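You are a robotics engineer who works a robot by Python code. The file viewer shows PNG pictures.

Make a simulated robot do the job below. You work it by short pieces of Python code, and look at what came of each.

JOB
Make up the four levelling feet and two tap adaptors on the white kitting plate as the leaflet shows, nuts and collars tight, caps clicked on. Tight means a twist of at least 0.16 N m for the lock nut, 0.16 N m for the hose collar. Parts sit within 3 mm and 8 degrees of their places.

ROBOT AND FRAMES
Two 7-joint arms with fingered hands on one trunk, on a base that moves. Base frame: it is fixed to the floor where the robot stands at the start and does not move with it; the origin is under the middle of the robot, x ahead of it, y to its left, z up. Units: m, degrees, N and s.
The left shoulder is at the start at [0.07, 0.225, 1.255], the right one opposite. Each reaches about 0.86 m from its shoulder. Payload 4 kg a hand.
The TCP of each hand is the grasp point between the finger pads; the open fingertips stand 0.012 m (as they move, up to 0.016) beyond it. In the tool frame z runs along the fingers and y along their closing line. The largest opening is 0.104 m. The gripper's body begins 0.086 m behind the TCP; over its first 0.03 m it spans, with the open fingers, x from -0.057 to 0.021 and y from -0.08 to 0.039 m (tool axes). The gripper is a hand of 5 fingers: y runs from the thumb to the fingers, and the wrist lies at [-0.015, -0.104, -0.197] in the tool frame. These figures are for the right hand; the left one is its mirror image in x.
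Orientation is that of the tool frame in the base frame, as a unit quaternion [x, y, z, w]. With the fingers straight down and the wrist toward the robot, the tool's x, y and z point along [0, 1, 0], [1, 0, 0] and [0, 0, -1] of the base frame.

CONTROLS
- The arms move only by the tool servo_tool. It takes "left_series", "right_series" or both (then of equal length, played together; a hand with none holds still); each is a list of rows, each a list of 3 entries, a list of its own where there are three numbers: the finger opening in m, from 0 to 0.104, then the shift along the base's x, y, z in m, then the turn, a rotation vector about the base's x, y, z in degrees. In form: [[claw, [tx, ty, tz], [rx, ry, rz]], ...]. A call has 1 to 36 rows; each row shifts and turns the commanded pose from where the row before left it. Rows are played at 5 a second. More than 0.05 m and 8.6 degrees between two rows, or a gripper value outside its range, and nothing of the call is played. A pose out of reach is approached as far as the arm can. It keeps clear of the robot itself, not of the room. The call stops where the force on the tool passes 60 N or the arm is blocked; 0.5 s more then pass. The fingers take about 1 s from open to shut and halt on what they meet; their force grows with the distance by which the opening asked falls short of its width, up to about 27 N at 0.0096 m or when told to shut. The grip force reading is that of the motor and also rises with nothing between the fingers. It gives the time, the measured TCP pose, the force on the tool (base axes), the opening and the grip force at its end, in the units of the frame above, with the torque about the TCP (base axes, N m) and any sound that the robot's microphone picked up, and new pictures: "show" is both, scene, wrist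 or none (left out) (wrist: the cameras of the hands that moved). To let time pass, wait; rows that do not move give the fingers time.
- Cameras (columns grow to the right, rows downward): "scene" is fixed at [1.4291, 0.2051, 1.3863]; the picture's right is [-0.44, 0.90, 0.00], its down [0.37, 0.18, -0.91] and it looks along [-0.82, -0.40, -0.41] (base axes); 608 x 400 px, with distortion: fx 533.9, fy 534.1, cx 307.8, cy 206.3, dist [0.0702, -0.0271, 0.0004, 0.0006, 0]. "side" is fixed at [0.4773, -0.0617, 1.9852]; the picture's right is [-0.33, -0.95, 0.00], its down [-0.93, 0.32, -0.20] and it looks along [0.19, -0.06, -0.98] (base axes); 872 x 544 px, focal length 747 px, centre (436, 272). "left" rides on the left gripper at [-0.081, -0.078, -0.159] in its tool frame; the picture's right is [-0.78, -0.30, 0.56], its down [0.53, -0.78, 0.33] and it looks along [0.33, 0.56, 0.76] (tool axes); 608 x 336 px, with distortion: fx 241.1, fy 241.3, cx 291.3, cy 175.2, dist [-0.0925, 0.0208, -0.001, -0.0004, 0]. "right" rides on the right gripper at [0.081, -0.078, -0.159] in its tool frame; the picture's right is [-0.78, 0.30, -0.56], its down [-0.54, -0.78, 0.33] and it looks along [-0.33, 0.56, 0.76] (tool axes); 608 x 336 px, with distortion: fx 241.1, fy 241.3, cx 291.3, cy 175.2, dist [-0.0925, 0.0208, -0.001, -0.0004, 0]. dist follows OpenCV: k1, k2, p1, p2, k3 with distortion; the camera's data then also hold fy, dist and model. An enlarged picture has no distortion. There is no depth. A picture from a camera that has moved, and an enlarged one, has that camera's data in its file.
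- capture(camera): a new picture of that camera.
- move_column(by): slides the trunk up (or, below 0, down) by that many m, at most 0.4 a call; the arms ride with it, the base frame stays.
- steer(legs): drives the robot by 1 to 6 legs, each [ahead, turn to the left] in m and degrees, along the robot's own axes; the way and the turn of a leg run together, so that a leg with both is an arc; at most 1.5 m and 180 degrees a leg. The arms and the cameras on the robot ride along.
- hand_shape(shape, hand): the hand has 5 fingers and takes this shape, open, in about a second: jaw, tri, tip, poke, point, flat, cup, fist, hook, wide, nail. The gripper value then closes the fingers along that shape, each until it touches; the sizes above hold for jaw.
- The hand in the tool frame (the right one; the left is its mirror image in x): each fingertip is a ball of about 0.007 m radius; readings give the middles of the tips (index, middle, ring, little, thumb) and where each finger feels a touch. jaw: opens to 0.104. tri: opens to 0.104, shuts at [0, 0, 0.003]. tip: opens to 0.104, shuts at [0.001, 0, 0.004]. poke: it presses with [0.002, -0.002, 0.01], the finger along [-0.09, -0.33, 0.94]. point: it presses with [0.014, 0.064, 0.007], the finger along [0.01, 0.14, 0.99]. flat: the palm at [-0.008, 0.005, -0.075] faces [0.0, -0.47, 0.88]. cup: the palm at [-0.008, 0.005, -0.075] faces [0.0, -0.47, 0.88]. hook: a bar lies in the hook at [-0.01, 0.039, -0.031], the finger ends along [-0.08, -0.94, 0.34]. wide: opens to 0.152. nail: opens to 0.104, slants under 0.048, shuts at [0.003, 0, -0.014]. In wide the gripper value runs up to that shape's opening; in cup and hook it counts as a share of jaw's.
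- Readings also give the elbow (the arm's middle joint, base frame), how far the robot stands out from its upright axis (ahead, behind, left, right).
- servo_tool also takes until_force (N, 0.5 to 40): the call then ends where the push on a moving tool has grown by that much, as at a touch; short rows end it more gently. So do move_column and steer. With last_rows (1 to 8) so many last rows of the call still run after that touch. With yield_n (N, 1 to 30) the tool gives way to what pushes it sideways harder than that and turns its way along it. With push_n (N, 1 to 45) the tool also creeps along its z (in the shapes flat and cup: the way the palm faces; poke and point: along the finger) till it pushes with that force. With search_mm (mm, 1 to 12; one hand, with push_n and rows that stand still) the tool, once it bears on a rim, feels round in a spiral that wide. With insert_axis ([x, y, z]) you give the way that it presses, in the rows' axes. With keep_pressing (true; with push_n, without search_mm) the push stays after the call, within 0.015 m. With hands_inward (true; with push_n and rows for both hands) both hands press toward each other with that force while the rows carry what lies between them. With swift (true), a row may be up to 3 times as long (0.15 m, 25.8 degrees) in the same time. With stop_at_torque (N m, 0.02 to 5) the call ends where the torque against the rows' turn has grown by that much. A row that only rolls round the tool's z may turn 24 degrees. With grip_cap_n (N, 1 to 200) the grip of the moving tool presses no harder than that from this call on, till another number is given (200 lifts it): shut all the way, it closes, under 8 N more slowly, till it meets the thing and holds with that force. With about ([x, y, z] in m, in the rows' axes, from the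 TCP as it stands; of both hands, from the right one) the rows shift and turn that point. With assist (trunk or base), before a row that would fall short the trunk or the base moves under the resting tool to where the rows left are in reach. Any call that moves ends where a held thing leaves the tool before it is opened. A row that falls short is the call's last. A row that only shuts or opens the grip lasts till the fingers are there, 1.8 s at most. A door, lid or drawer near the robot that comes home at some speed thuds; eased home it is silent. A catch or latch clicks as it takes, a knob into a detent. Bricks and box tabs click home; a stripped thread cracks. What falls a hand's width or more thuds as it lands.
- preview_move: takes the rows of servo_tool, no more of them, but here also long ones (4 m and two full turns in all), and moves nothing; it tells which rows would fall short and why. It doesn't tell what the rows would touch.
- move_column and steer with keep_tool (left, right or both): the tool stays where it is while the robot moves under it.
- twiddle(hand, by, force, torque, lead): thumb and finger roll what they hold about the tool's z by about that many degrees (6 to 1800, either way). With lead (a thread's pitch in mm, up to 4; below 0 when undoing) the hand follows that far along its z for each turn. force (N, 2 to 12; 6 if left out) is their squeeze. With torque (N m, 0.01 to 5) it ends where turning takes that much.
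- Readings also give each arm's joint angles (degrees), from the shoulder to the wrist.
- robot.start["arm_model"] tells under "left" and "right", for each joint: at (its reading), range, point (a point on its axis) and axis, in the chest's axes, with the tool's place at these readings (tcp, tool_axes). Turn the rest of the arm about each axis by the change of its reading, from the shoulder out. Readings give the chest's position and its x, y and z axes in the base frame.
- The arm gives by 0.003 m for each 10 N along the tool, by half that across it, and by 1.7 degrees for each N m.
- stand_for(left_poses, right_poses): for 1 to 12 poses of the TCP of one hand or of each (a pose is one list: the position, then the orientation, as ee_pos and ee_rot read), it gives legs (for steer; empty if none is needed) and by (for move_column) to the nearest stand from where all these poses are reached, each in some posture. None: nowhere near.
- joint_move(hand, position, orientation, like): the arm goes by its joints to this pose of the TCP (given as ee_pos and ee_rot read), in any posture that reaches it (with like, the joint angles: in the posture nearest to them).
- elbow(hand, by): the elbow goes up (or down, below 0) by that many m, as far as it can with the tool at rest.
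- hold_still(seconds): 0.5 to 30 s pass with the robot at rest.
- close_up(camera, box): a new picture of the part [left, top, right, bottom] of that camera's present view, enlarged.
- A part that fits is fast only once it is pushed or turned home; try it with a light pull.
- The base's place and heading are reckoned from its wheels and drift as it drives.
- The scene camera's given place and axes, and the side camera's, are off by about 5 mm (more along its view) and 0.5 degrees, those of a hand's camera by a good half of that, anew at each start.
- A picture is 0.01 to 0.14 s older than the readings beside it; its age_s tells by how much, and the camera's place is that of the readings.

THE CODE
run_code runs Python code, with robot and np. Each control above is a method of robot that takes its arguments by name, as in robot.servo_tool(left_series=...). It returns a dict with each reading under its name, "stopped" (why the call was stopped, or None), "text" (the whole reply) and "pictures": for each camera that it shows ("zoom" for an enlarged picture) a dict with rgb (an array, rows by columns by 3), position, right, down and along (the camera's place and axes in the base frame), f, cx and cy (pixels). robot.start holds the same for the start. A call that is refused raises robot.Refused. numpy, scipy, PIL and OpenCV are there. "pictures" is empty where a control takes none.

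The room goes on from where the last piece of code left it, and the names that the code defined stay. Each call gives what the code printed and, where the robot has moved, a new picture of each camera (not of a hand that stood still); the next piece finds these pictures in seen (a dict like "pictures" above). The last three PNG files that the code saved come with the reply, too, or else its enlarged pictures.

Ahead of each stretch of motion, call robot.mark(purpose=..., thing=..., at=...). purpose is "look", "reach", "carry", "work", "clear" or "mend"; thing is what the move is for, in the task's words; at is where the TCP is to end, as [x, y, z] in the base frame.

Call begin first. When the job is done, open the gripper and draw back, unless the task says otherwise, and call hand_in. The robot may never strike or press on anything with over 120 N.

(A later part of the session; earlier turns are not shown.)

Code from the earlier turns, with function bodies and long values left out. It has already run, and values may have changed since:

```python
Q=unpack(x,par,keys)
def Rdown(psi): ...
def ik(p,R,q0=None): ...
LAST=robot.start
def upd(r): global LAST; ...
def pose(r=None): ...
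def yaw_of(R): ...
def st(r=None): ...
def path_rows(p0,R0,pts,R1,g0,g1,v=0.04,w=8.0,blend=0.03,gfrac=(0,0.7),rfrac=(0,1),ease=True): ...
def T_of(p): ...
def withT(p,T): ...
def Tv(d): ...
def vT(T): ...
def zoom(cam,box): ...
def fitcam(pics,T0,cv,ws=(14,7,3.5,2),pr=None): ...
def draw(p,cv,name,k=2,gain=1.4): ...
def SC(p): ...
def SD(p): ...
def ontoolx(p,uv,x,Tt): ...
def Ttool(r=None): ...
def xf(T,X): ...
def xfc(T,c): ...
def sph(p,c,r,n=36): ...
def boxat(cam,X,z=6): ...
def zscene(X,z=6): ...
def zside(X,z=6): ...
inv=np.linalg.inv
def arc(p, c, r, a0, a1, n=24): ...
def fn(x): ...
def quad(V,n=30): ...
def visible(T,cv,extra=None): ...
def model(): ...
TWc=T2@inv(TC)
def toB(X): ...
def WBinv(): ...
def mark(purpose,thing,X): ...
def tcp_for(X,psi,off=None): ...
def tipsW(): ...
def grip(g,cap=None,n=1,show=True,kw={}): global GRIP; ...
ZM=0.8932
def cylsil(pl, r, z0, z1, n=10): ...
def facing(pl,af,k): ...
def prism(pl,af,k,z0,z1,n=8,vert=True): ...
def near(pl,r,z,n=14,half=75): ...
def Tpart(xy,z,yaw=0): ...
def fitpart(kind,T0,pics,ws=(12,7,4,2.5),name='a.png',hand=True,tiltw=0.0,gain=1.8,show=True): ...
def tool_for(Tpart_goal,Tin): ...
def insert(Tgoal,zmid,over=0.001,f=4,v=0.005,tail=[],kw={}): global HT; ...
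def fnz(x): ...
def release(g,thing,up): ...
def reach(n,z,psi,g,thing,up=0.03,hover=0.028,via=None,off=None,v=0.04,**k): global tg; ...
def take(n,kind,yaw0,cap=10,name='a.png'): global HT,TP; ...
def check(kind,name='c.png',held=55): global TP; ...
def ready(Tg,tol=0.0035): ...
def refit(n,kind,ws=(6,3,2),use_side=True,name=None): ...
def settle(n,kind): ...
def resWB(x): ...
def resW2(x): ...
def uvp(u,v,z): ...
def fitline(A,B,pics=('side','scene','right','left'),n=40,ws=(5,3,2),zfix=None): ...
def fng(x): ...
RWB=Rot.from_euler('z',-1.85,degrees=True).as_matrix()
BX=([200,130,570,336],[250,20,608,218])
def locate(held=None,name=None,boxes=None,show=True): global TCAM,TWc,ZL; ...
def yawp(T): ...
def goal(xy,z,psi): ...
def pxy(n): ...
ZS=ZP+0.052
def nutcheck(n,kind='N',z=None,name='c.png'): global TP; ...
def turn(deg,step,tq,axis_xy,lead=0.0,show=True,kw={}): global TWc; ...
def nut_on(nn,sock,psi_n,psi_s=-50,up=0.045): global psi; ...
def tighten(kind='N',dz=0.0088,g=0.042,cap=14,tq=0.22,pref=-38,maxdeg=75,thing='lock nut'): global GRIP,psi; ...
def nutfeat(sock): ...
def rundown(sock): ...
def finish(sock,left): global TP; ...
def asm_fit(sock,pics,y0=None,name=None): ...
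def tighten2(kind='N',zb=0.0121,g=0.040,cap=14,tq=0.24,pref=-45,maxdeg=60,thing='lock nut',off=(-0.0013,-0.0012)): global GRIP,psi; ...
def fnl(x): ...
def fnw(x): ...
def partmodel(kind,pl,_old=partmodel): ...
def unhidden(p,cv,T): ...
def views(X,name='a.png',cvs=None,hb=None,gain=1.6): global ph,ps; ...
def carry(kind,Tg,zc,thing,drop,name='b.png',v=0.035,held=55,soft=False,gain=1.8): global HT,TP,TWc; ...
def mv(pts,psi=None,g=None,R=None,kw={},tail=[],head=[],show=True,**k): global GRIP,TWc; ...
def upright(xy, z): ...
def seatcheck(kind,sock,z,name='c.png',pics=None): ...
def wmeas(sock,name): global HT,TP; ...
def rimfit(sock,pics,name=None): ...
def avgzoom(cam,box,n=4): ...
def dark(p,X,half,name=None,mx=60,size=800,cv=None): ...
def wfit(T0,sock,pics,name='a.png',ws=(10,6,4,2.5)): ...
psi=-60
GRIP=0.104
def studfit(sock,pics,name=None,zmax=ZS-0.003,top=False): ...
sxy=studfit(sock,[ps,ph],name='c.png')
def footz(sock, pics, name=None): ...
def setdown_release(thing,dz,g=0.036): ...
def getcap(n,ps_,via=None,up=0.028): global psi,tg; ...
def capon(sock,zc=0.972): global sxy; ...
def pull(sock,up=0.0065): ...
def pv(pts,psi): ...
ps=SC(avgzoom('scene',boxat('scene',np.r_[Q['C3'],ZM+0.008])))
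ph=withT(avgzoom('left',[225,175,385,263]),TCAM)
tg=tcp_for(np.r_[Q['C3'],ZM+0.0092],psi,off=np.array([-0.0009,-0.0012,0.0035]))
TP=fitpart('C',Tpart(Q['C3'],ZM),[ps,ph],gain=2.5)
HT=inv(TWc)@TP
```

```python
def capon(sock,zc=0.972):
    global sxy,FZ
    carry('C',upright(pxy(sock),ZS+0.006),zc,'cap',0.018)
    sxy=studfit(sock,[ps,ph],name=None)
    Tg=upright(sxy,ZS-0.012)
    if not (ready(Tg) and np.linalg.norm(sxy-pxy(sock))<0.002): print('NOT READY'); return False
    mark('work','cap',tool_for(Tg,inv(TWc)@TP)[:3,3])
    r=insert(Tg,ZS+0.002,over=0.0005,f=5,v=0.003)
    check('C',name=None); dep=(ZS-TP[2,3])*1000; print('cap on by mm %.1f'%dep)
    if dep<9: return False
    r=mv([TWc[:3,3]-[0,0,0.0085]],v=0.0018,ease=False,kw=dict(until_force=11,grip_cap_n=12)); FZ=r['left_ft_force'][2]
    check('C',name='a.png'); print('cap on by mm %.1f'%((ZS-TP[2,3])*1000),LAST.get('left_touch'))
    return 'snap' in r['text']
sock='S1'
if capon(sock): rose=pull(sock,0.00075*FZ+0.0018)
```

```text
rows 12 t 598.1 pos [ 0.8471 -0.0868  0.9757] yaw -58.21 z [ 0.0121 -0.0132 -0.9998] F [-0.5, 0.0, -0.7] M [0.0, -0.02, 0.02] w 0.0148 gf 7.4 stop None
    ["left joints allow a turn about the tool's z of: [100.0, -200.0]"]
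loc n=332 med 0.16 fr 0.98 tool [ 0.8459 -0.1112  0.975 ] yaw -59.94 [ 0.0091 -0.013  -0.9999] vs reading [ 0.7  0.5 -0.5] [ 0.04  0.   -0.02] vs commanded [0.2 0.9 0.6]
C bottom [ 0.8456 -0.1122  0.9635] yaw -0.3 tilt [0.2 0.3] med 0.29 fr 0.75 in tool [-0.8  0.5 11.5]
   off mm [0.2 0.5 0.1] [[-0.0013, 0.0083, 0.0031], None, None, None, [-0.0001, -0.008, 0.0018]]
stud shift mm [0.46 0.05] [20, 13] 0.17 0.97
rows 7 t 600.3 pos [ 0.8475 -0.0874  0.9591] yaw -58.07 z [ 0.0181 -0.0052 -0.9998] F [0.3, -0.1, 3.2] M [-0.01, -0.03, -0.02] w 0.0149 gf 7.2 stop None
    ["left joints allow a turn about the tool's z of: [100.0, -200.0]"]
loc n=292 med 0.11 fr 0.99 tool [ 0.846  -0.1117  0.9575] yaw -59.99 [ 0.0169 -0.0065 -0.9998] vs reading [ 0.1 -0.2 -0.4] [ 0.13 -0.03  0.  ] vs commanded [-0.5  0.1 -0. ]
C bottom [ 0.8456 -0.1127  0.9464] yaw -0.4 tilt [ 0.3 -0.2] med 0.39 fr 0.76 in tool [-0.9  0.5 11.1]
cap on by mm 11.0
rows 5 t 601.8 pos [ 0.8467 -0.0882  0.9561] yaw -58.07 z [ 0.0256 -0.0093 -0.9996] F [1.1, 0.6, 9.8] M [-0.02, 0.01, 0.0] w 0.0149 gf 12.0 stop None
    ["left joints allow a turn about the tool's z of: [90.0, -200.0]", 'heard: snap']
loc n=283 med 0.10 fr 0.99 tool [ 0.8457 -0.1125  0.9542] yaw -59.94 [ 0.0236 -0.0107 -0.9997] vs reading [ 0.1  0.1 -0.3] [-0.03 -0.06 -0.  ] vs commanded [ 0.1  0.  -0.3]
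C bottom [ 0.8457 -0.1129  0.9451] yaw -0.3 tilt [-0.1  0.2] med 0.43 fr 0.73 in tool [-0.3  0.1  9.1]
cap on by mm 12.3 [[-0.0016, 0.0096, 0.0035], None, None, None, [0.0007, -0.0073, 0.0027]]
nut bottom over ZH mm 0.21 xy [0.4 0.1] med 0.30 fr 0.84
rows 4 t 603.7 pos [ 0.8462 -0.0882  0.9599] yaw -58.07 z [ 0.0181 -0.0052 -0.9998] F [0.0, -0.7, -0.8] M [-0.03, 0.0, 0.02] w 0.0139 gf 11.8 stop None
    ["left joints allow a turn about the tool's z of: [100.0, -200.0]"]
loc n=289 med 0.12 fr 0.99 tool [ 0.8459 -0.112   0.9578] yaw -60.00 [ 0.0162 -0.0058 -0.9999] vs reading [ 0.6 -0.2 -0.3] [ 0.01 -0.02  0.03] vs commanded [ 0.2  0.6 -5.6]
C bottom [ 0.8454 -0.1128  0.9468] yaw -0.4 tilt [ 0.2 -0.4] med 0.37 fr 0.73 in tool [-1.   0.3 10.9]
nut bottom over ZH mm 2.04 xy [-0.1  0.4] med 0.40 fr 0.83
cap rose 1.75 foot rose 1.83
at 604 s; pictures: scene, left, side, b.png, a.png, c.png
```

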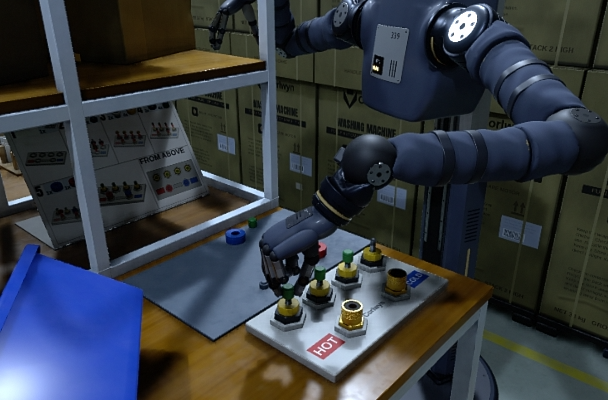

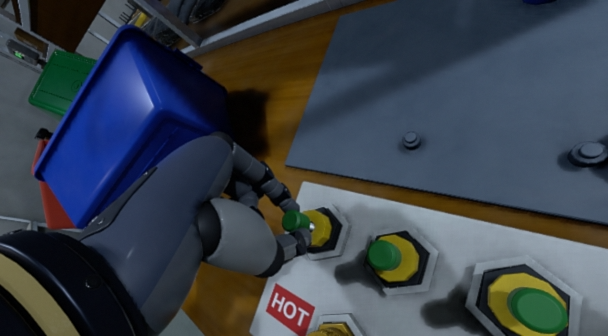

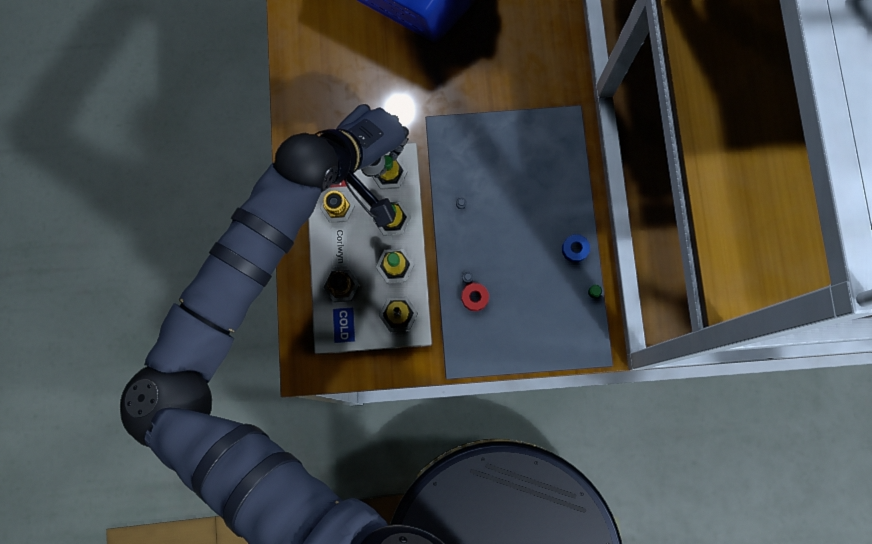

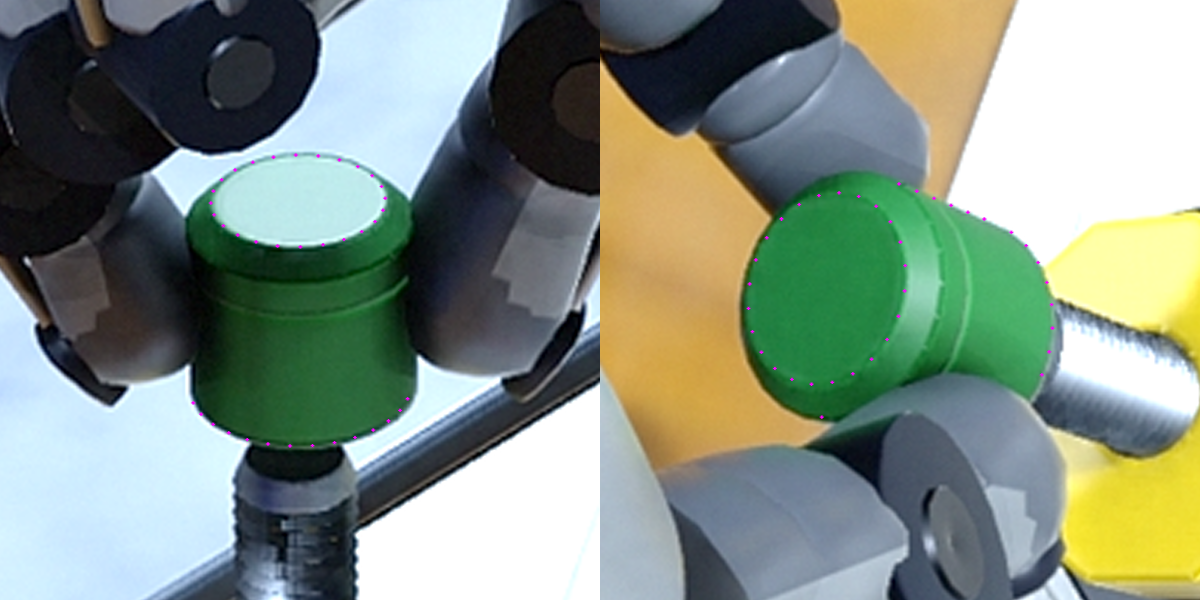

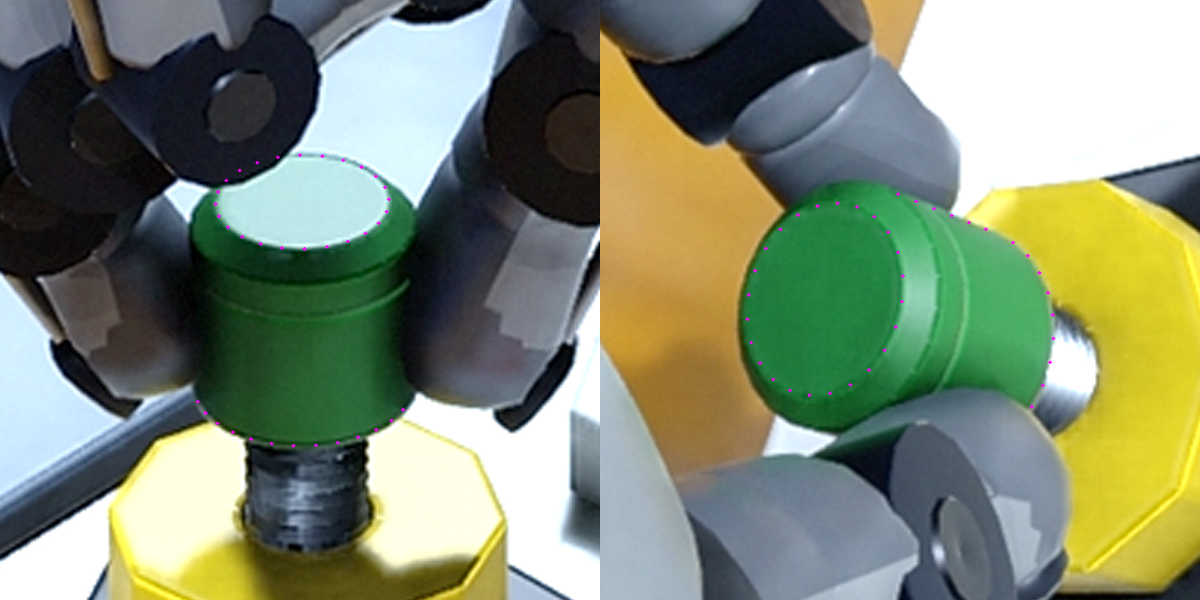

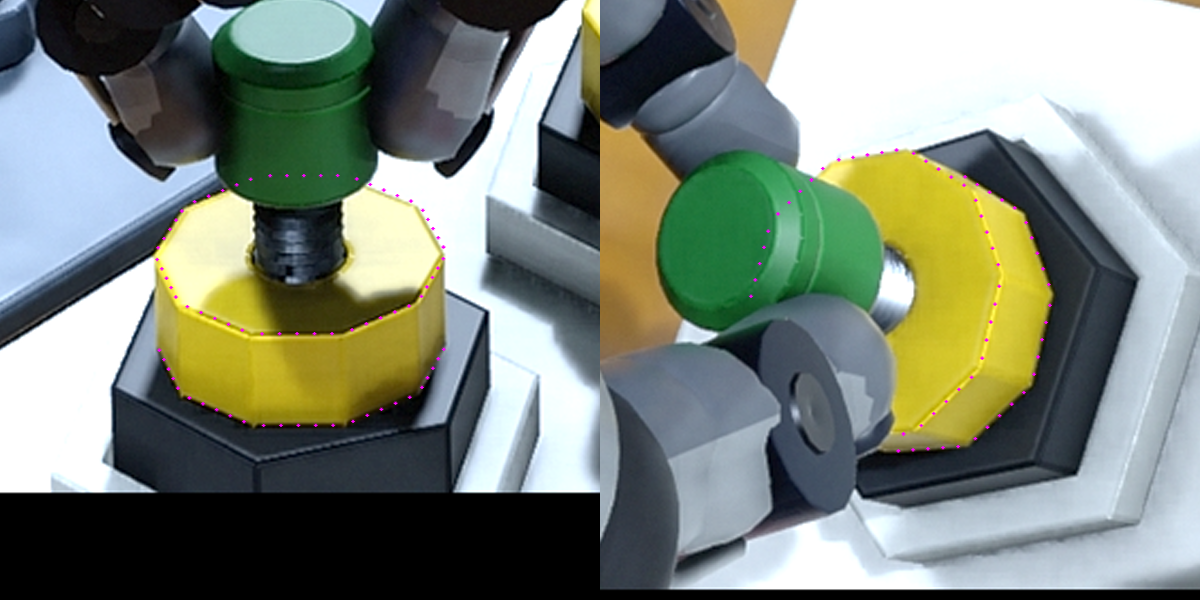

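```python
psi=-67
t=tcp_for(np.r_[Q['C4'],ZM+0.0095],psi)
rows=path_rows(TWc[:3,3],TWc[:3,:3],[TWc[:3,3]+[0,0,0.028],np.r_[t[:2],0.955],t],Rdown(psi),GRIP,GRIP)
rows=[[r[0],[float(a) for a in RWB.T@r[1]],[float(a) for a in RWB.T@r[2]]] for r in rows]
tx=robot.preview_move(left_series=rows)['text']; print(tx[:200])
if tx.startswith('every row'):
    setdown_release('cap',0.0021,g=0.034)
    reach('C4',ZM+0.0095,psi,0.031,'cap',up=0.028,via=0.955)
    views(np.r_[Q['C4'],ZM+0.02],name='a.png',gain=2.0)
    T=fitpart('C',Tpart(Q['C4'],ZM),[ps,ph],name='b.png',tiltw=100)
```

```text
every row is in reach
left fingertips at the last pose, as now bent (base frame): [[0.589, -0.339, 0.904], [0.59, -0.322, 0.967], [0.605, -0.313, 0.973], [0.615, -0.307, 0.979], [0.578, -0.316, 0.905]
rows 12 t 608.3 pos [ 0.585  -0.3257  0.9367] yaw -64.93 z [ 0.0033 -0.0054 -1.    ] F [0.5, -1.0, 0.0] M [0.0, 0.03, 0.03] w 0.0327 gf 0.2 stop None
    ["left joints allow a turn about the tool's z of: [200.0, -60.0]"]
loc n=49 med 0.18 fr 0.98 tool [ 0.5757 -0.343   0.934 ] yaw -66.94 [ 0.0037 -0.0036 -1.    ] vs reading [-0.6  0.7  0.4] [-0.03 -0.01  0.07] vs commanded [-0.1 -0.5 -0.2]
C bottom [ 0.5753 -0.3421  0.893 ] yaw 0.0 tilt [-0.2  0.5] med 0.45 fr 0.82 in tool [-0.2 -1.2 41. ]
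at 608 s; pictures: scene, left, side, a.png, b.png
```

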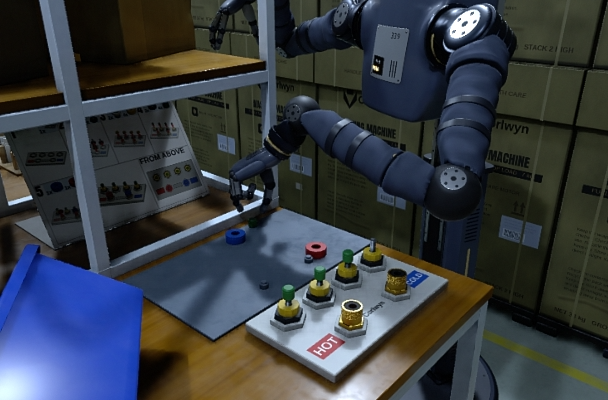

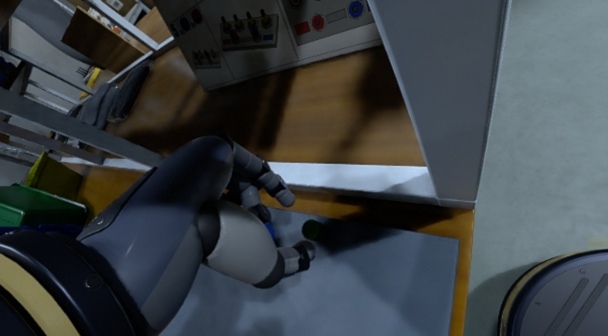

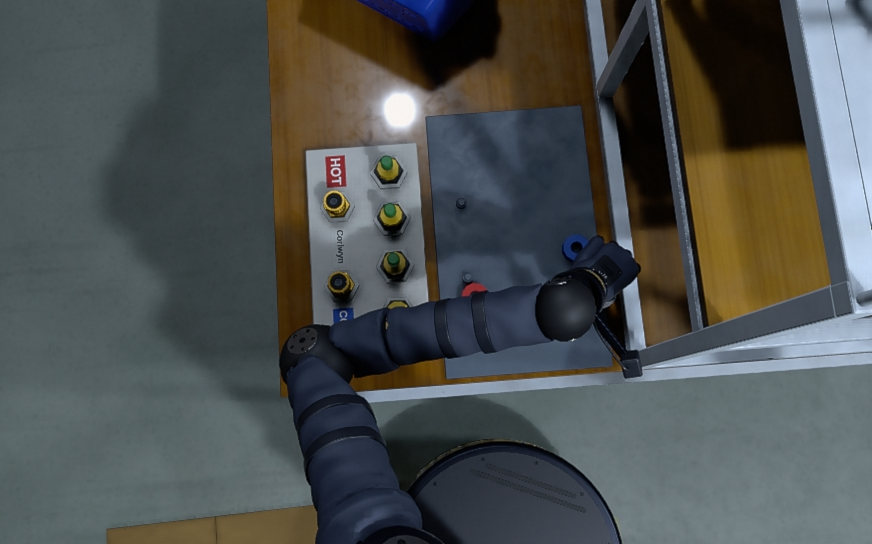

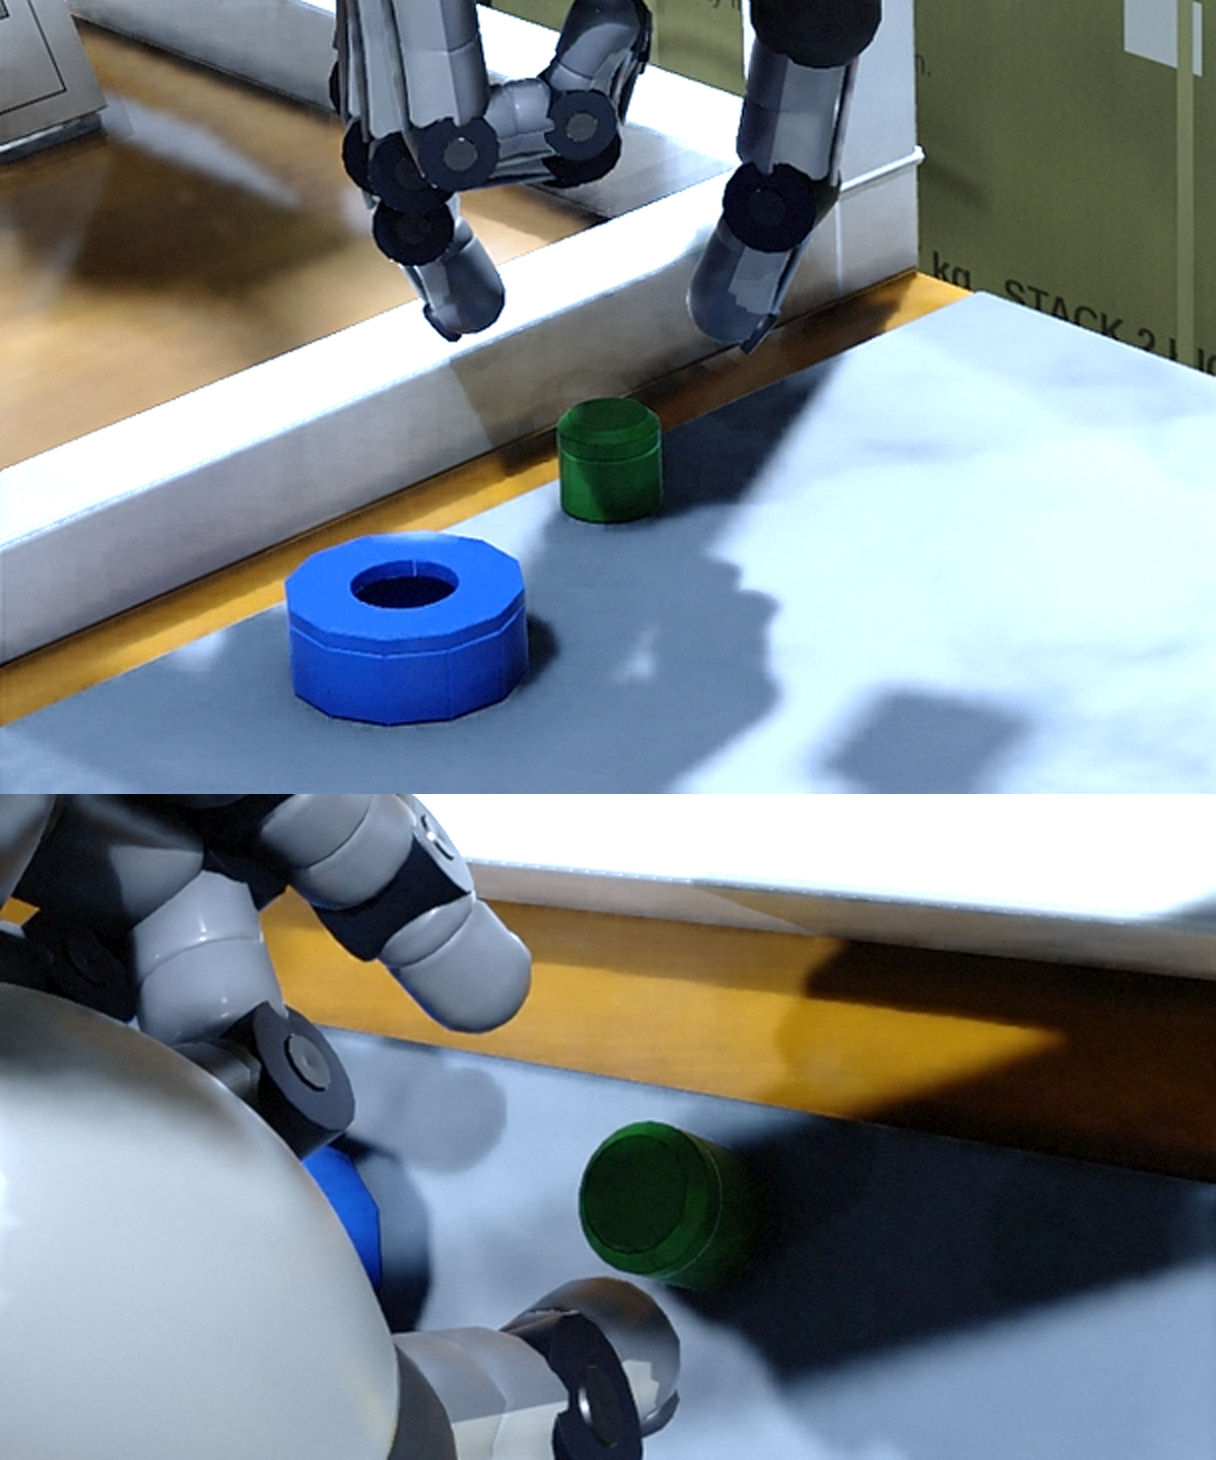

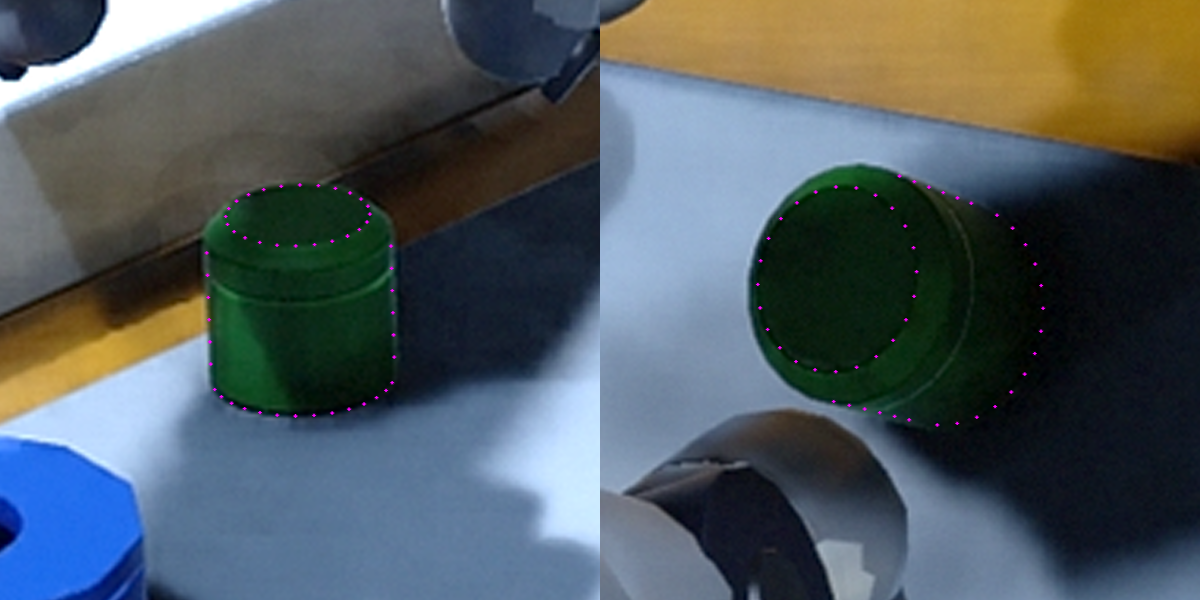

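```python
tg=tcp_for(np.r_[T[:2,3],ZM+0.0090],psi,off=np.array([-0.0009,-0.0010,0.0035]))
take('C4','C',0,cap=7.5); print(LAST.get('left_touch'))
```

```text
t 610.4 pos [ 0.5852 -0.3257  0.9072] yaw -65.04 z [-0.0013  0.0059 -1.    ] F [0.3, 0.3, 0.0] M [-0.04, 0.0, -0.02] w 0.0157 gf 7.6 stop None
    ["left joints allow a turn about the tool's z of: [200.0, -80.0]"]
   tips [[-0.0006, 0.0138, 0.0043], [0.0003, -0.0141, 0.0021]]
loc n=16 med 0.01 fr 0.99 tool [ 0.5767 -0.3422  0.906 ] yaw -66.90 [-0.0027  0.0045 -1.    ] vs reading [-0.5 -0.1 -0. ] [ 0.   -0.01  0.  ] vs commanded [0.2 0.5 0.3]
C bottom [ 0.5751 -0.3425  0.8945] yaw 0.0 tilt [ 0.7 -1.3] med 0.31 fr 0.78 in tool [-1.6 -0.3 11.5]
[[0.0001, 0.0089, 0.0027], None, None, None, [-0.0006, -0.0092, 0.0009]]
at 610 s; pictures: scene, left, side, a.png
```

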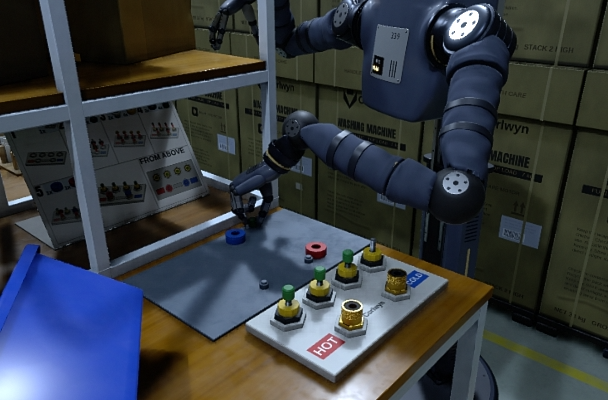

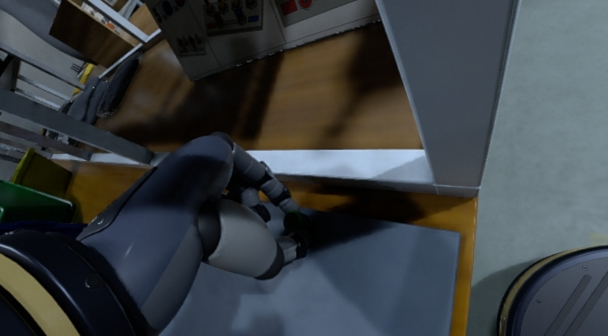

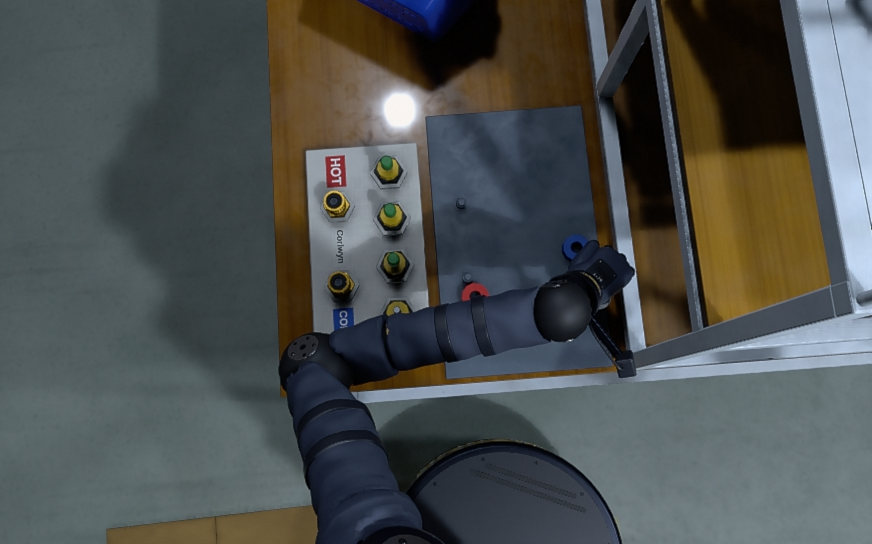

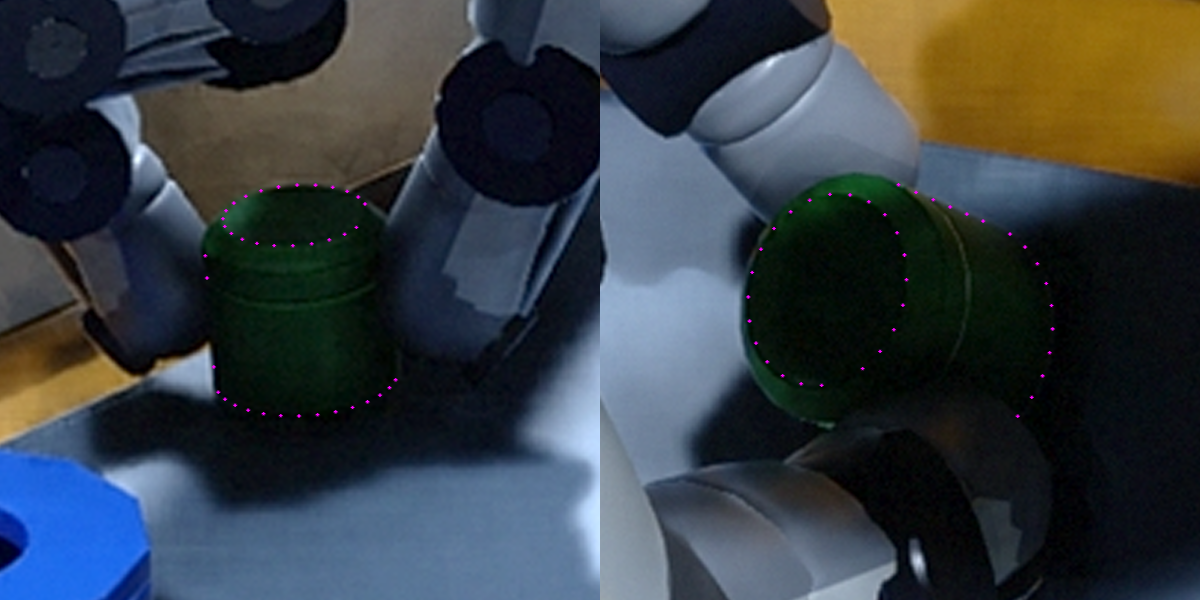

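```python
def capon(sock,zc=0.972,dyaw=0):
    global sxy,FZ
    Tg=upright(pxy(sock),ZS+0.006)@Tv(np.r_[0,0,0,0,0,np.radians(dyaw)])
    G=tool_for(Tg,HT); rows=path_rows(TWc[:3,3],TWc[:3,:3],[np.r_[TWc[:2,3],0.984],np.r_[G[:2,3],0.984],G[:3,3]-[0,0,0.024]],G[:3,:3],GRIP,GRIP)
    rows=[[r[0],[float(a) for a in RWB.T@r[1]],[float(a) for a in RWB.T@r[2]]] for r in rows]
    tx=robot.preview_move(left_series=rows)['text']
    if not tx.startswith('every row'): print(tx); return False
    carry('C',Tg,zc,'cap',0.018)
    sxy=studfit(sock,[ps,ph],name=None)
    Tg=upright(sxy,ZS-0.012)
    if not (ready(Tg) and np.linalg.norm(sxy-pxy(sock))<0.002): print('NOT READY'); return False
    mark('work','cap',tool_for(Tg,inv(TWc)@TP)[:3,3])
    r=insert(Tg,ZS+0.002,over=0.0005,f=5,v=0.003)
    check('C',name=None); dep=(ZS-TP[2,3])*1000; print('cap on by mm %.1f'%dep)
    if dep<9: return False
    r=mv([TWc[:3,3]-[0,0,0.0085]],v=0.0018,ease=False,kw=dict(until_force=11,grip_cap_n=12)); FZ=r['left_ft_force'][2]
    check('C',name='a.png'); print('cap on by mm %.1f'%((ZS-TP[2,3])*1000),LAST.get('left_touch'))
    return 'snap' in r['text']
sock='S4'
if capon(sock,dyaw=10): rose=pull(sock,0.00072*FZ+0.0016)
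```

```text
rows 12 t 614.0 pos [ 0.6377 -0.0394  0.9763] yaw -55.45 z [ 0.0092 -0.016  -0.9998] F [0.6, -0.2, -0.3] M [-0.03, -0.05, 0.01] w 0.0155 gf 7.7 stop None
    ["left joints allow a turn about the tool's z of: [10.0, -40.0]"]
loc n=446 med 0.22 fr 0.97 tool [ 0.6377 -0.0565  0.975 ] yaw -57.21 [ 0.0058 -0.0157 -0.9999] vs reading [-0.3 -0.1 -0.7] [ 0.02 -0.12 -0.06] vs commanded [-0.   0.3  0.1]
C bottom [ 0.6368 -0.0574  0.9632] yaw 9.7 tilt [ 0.4 -0.3] med 0.28 fr 0.86 in tool [-1.2  0.1 11.8]
   off mm [ 0.4  0.2 -0.2] [[-0.0013, 0.0092, 0.0029], None, None, None, [-0.0004, -0.0079, 0.0009]]
stud shift mm [0.28 0.18] [20, 15] 0.11 0.97
rows 7 t 615.7 pos [ 0.6372 -0.0385  0.9589] yaw -55.45 z [ 0.0174 -0.0155 -0.9997] F [0.7, 0.5, 3.2] M [-0.02, 0.05, 0.0] w 0.016 gf 7.8 stop None
    ["left joints allow a turn about the tool's z of: [10.0, -120.0]"]
loc n=427 med 0.22 fr 0.97 tool [ 0.6369 -0.0565  0.9574] yaw -57.27 [ 0.0143 -0.0201 -0.9997] vs reading [-0.7  0.2 -0.3] [-0.03 -0.15 -0.04] vs commanded [-0.7  0.2 -0.3]
C bottom [ 0.636  -0.0575  0.9464] yaw 9.6 tilt [-0.9 -0.7] med 0.45 fr 0.80 in tool [-1.2  0.  11. ]
cap on by mm 11.0
rows 5 t 617.1 pos [ 0.6363 -0.0395  0.953 ] yaw -55.35 z [ 0.023  -0.02   -0.9995] F [0.6, 0.7, 10.9] M [-0.02, 0.02, 0.01] w 0.015 gf 11.7 stop None
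    ["left joints allow a turn about the tool's z of: [10.0, -120.0]", 'heard: snap']
loc n=426 med 0.22 fr 0.98 tool [ 0.6361 -0.0572  0.9521] yaw -57.32 [ 0.0174 -0.022  -0.9996] vs reading [-0.5 -0.9 -0.5] [ 0.02 -0.17  0.04] vs commanded [-0.5  0.5  0.4]
C bottom [ 0.6363 -0.0577  0.9416] yaw 9.6 tilt [-2.6  0.1] med 0.42 fr 0.71 in tool [-0.2  0.3 10.6]
cap on by mm 15.8 [[0.0004, 0.0093, 0.0027], None, None, None, [-0.0007, -0.008, 0.0017]]
nut bottom over ZH mm 0.22 xy [-0.2  0.1] med 0.31 fr 0.90
rows 4 t 618.4 pos [ 0.6355 -0.0403  0.96  ] yaw -55.34 z [ 0.0161 -0.018  -0.9997] F [-0.1, -0.2, 0.2] M [-0.02, 0.02, -0.04] w 0.0144 gf 12.4 stop None
    ["left joints allow a turn about the tool's z of: [10.0, -120.0]"]
loc n=431 med 0.21 fr 0.96 tool [ 0.6369 -0.057   0.9573] yaw -57.23 [ 0.0129 -0.0187 -0.9997] vs reading [ 0.5 -0.8 -0.1] [-0.04 -0.07  0.02] vs commanded [ 0.7  0.2 -4.3]
C bottom [ 0.6359 -0.0578  0.9483] yaw 9.7 tilt [ 1.4 -0.6] med 0.30 fr 0.79 in tool [-1.2 -0.   9. ]
nut bottom over ZH mm 3.38 xy [-0.2  0.3] med 0.41 fr 0.80
cap rose 6.68 foot rose 3.16
at 618 s; pictures: scene, left, side, b.png, a.png, c.png
```

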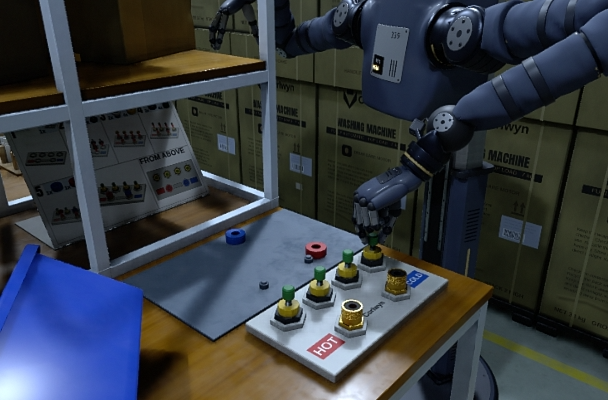

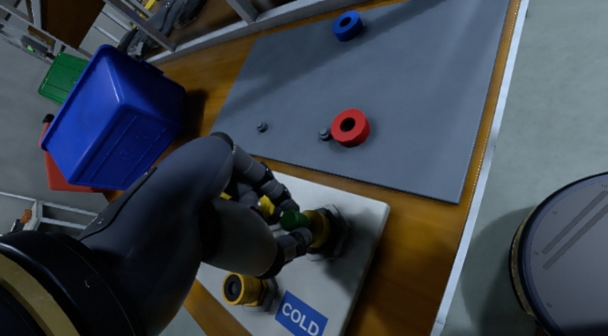

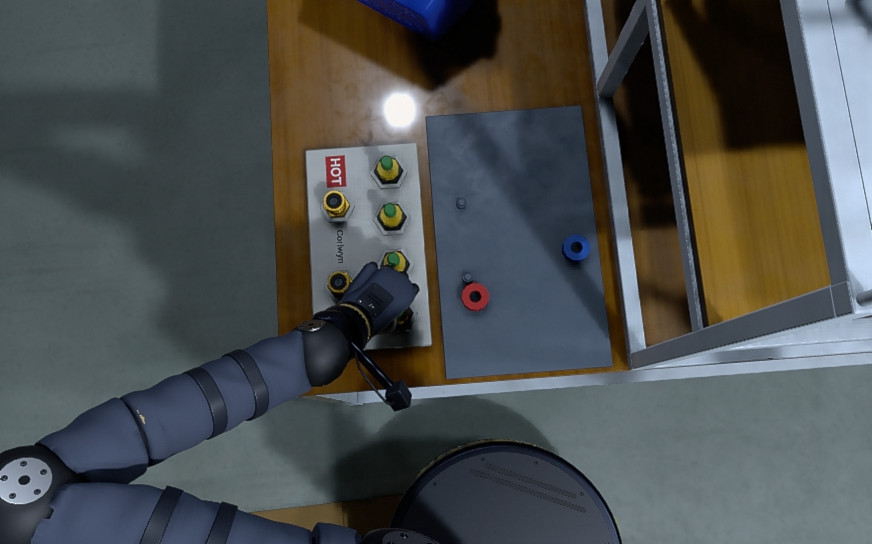

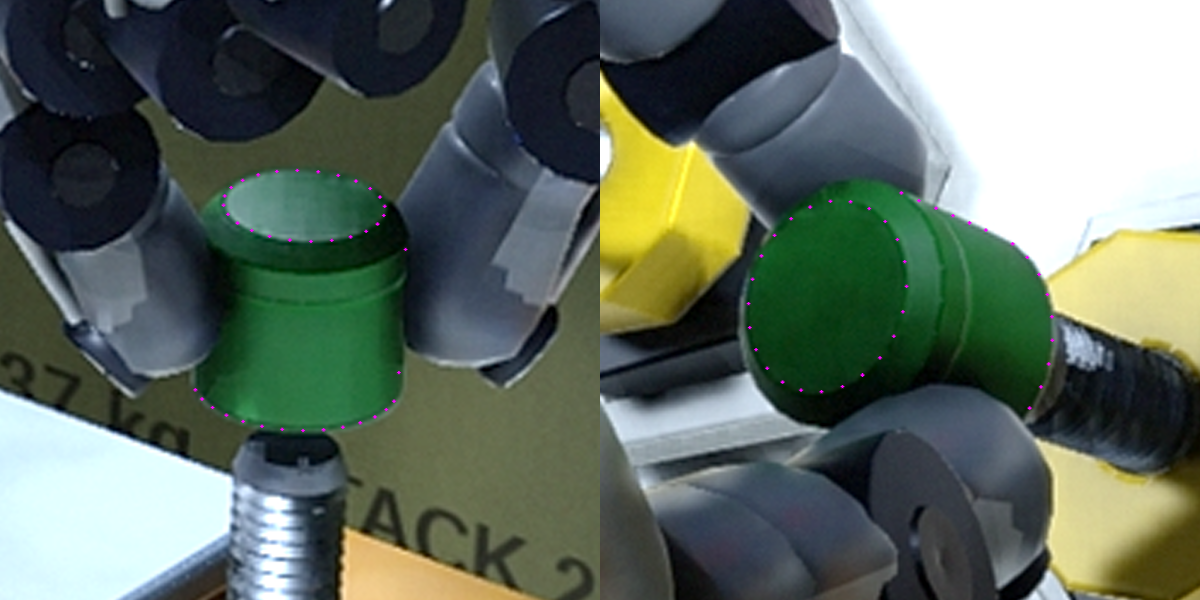

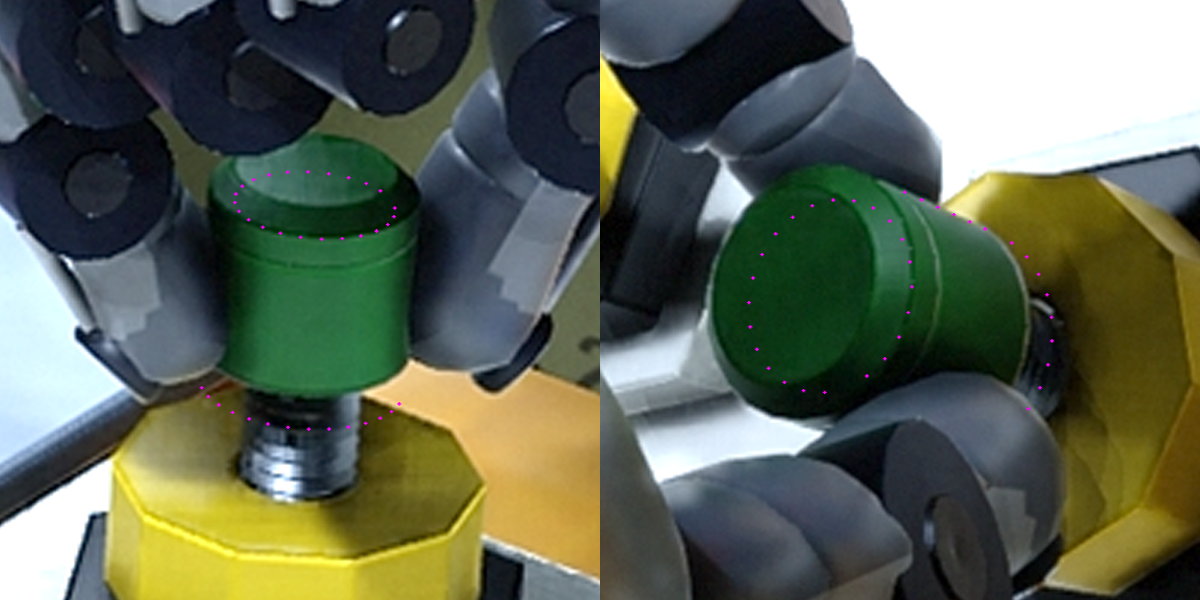

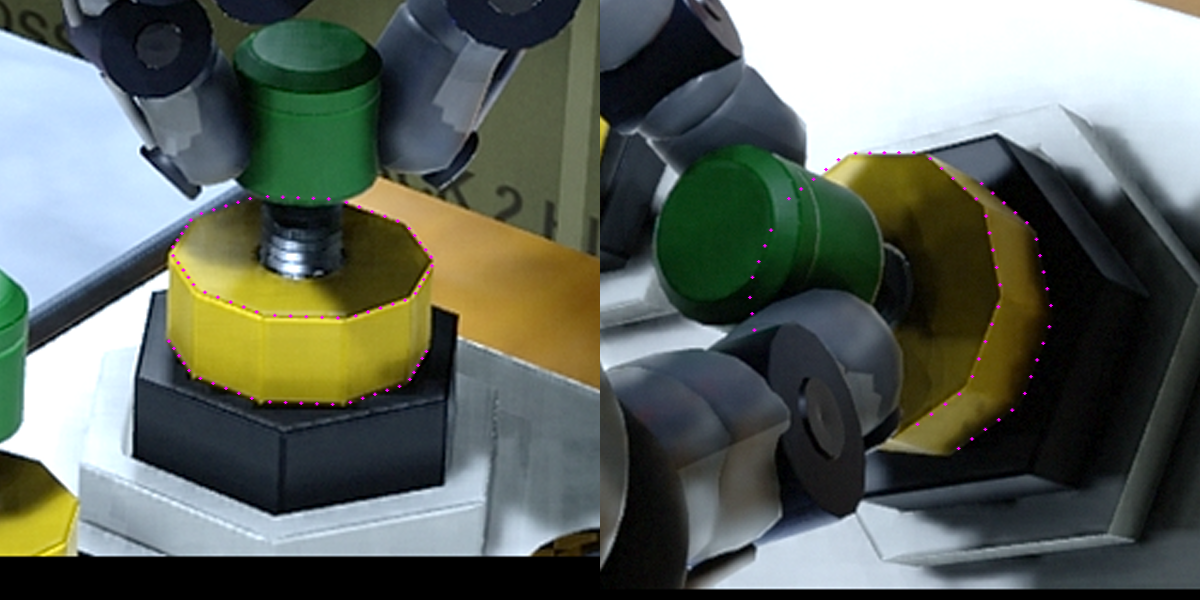

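```python
setdown_release('cap',0.0034,g=0.036)
psi=Q['yred'][0]-60
reach('red',ZM+0.0092,psi,0.056,'red hose collar',up=0.028,via=0.965,off=np.array([-0.0010,-0.0012,0.0035]))
views(np.r_[Q['red'],ZM+0.02],name='a.png')
T=fitpart('K',Tpart(Q['red'],ZM,Q['yred'][0]),[ps,ph],name='b.png',tiltw=100)
print(np.array(LAST['left_fingertips']))
```

```text
rows 6 t 621.9 pos [ 0.6296 -0.1557  0.9354] yaw -52.80 z [ 0.0051 -0.0025 -1.    ] F [-0.2, -0.5, 0.2] M [-0.01, 0.04, 0.03] w 0.0548 gf 0.0 stop None
    ["left joints allow a turn about the tool's z of: [220.0, -60.0]"]
loc n=308 med 0.16 fr 0.95 tool [ 0.6263 -0.1731  0.934 ] yaw -54.67 [ 0.0034 -0.0025 -1.    ] vs reading [ 0.2  0.4 -0.3] [ 0.   -0.05 -0.06] vs commanded [-0.1 -0.6  0.1]
K bottom [ 0.6249 -0.1721  0.8931] yaw 5.1 tilt [-0.1  0. ] med 0.22 fr 0.96 in tool [-0.5 -1.7 40.8]
[[ 0.0003  0.0352  0.0044]
 [ 0.0073 -0.0039 -0.0472]
 [ 0.0246 -0.0071 -0.0549]
 [ 0.0361 -0.0083 -0.0619]
 [ 0.0002 -0.0359  0.0026]]
at 622 s; pictures: scene, left, side, a.png, b.png
```

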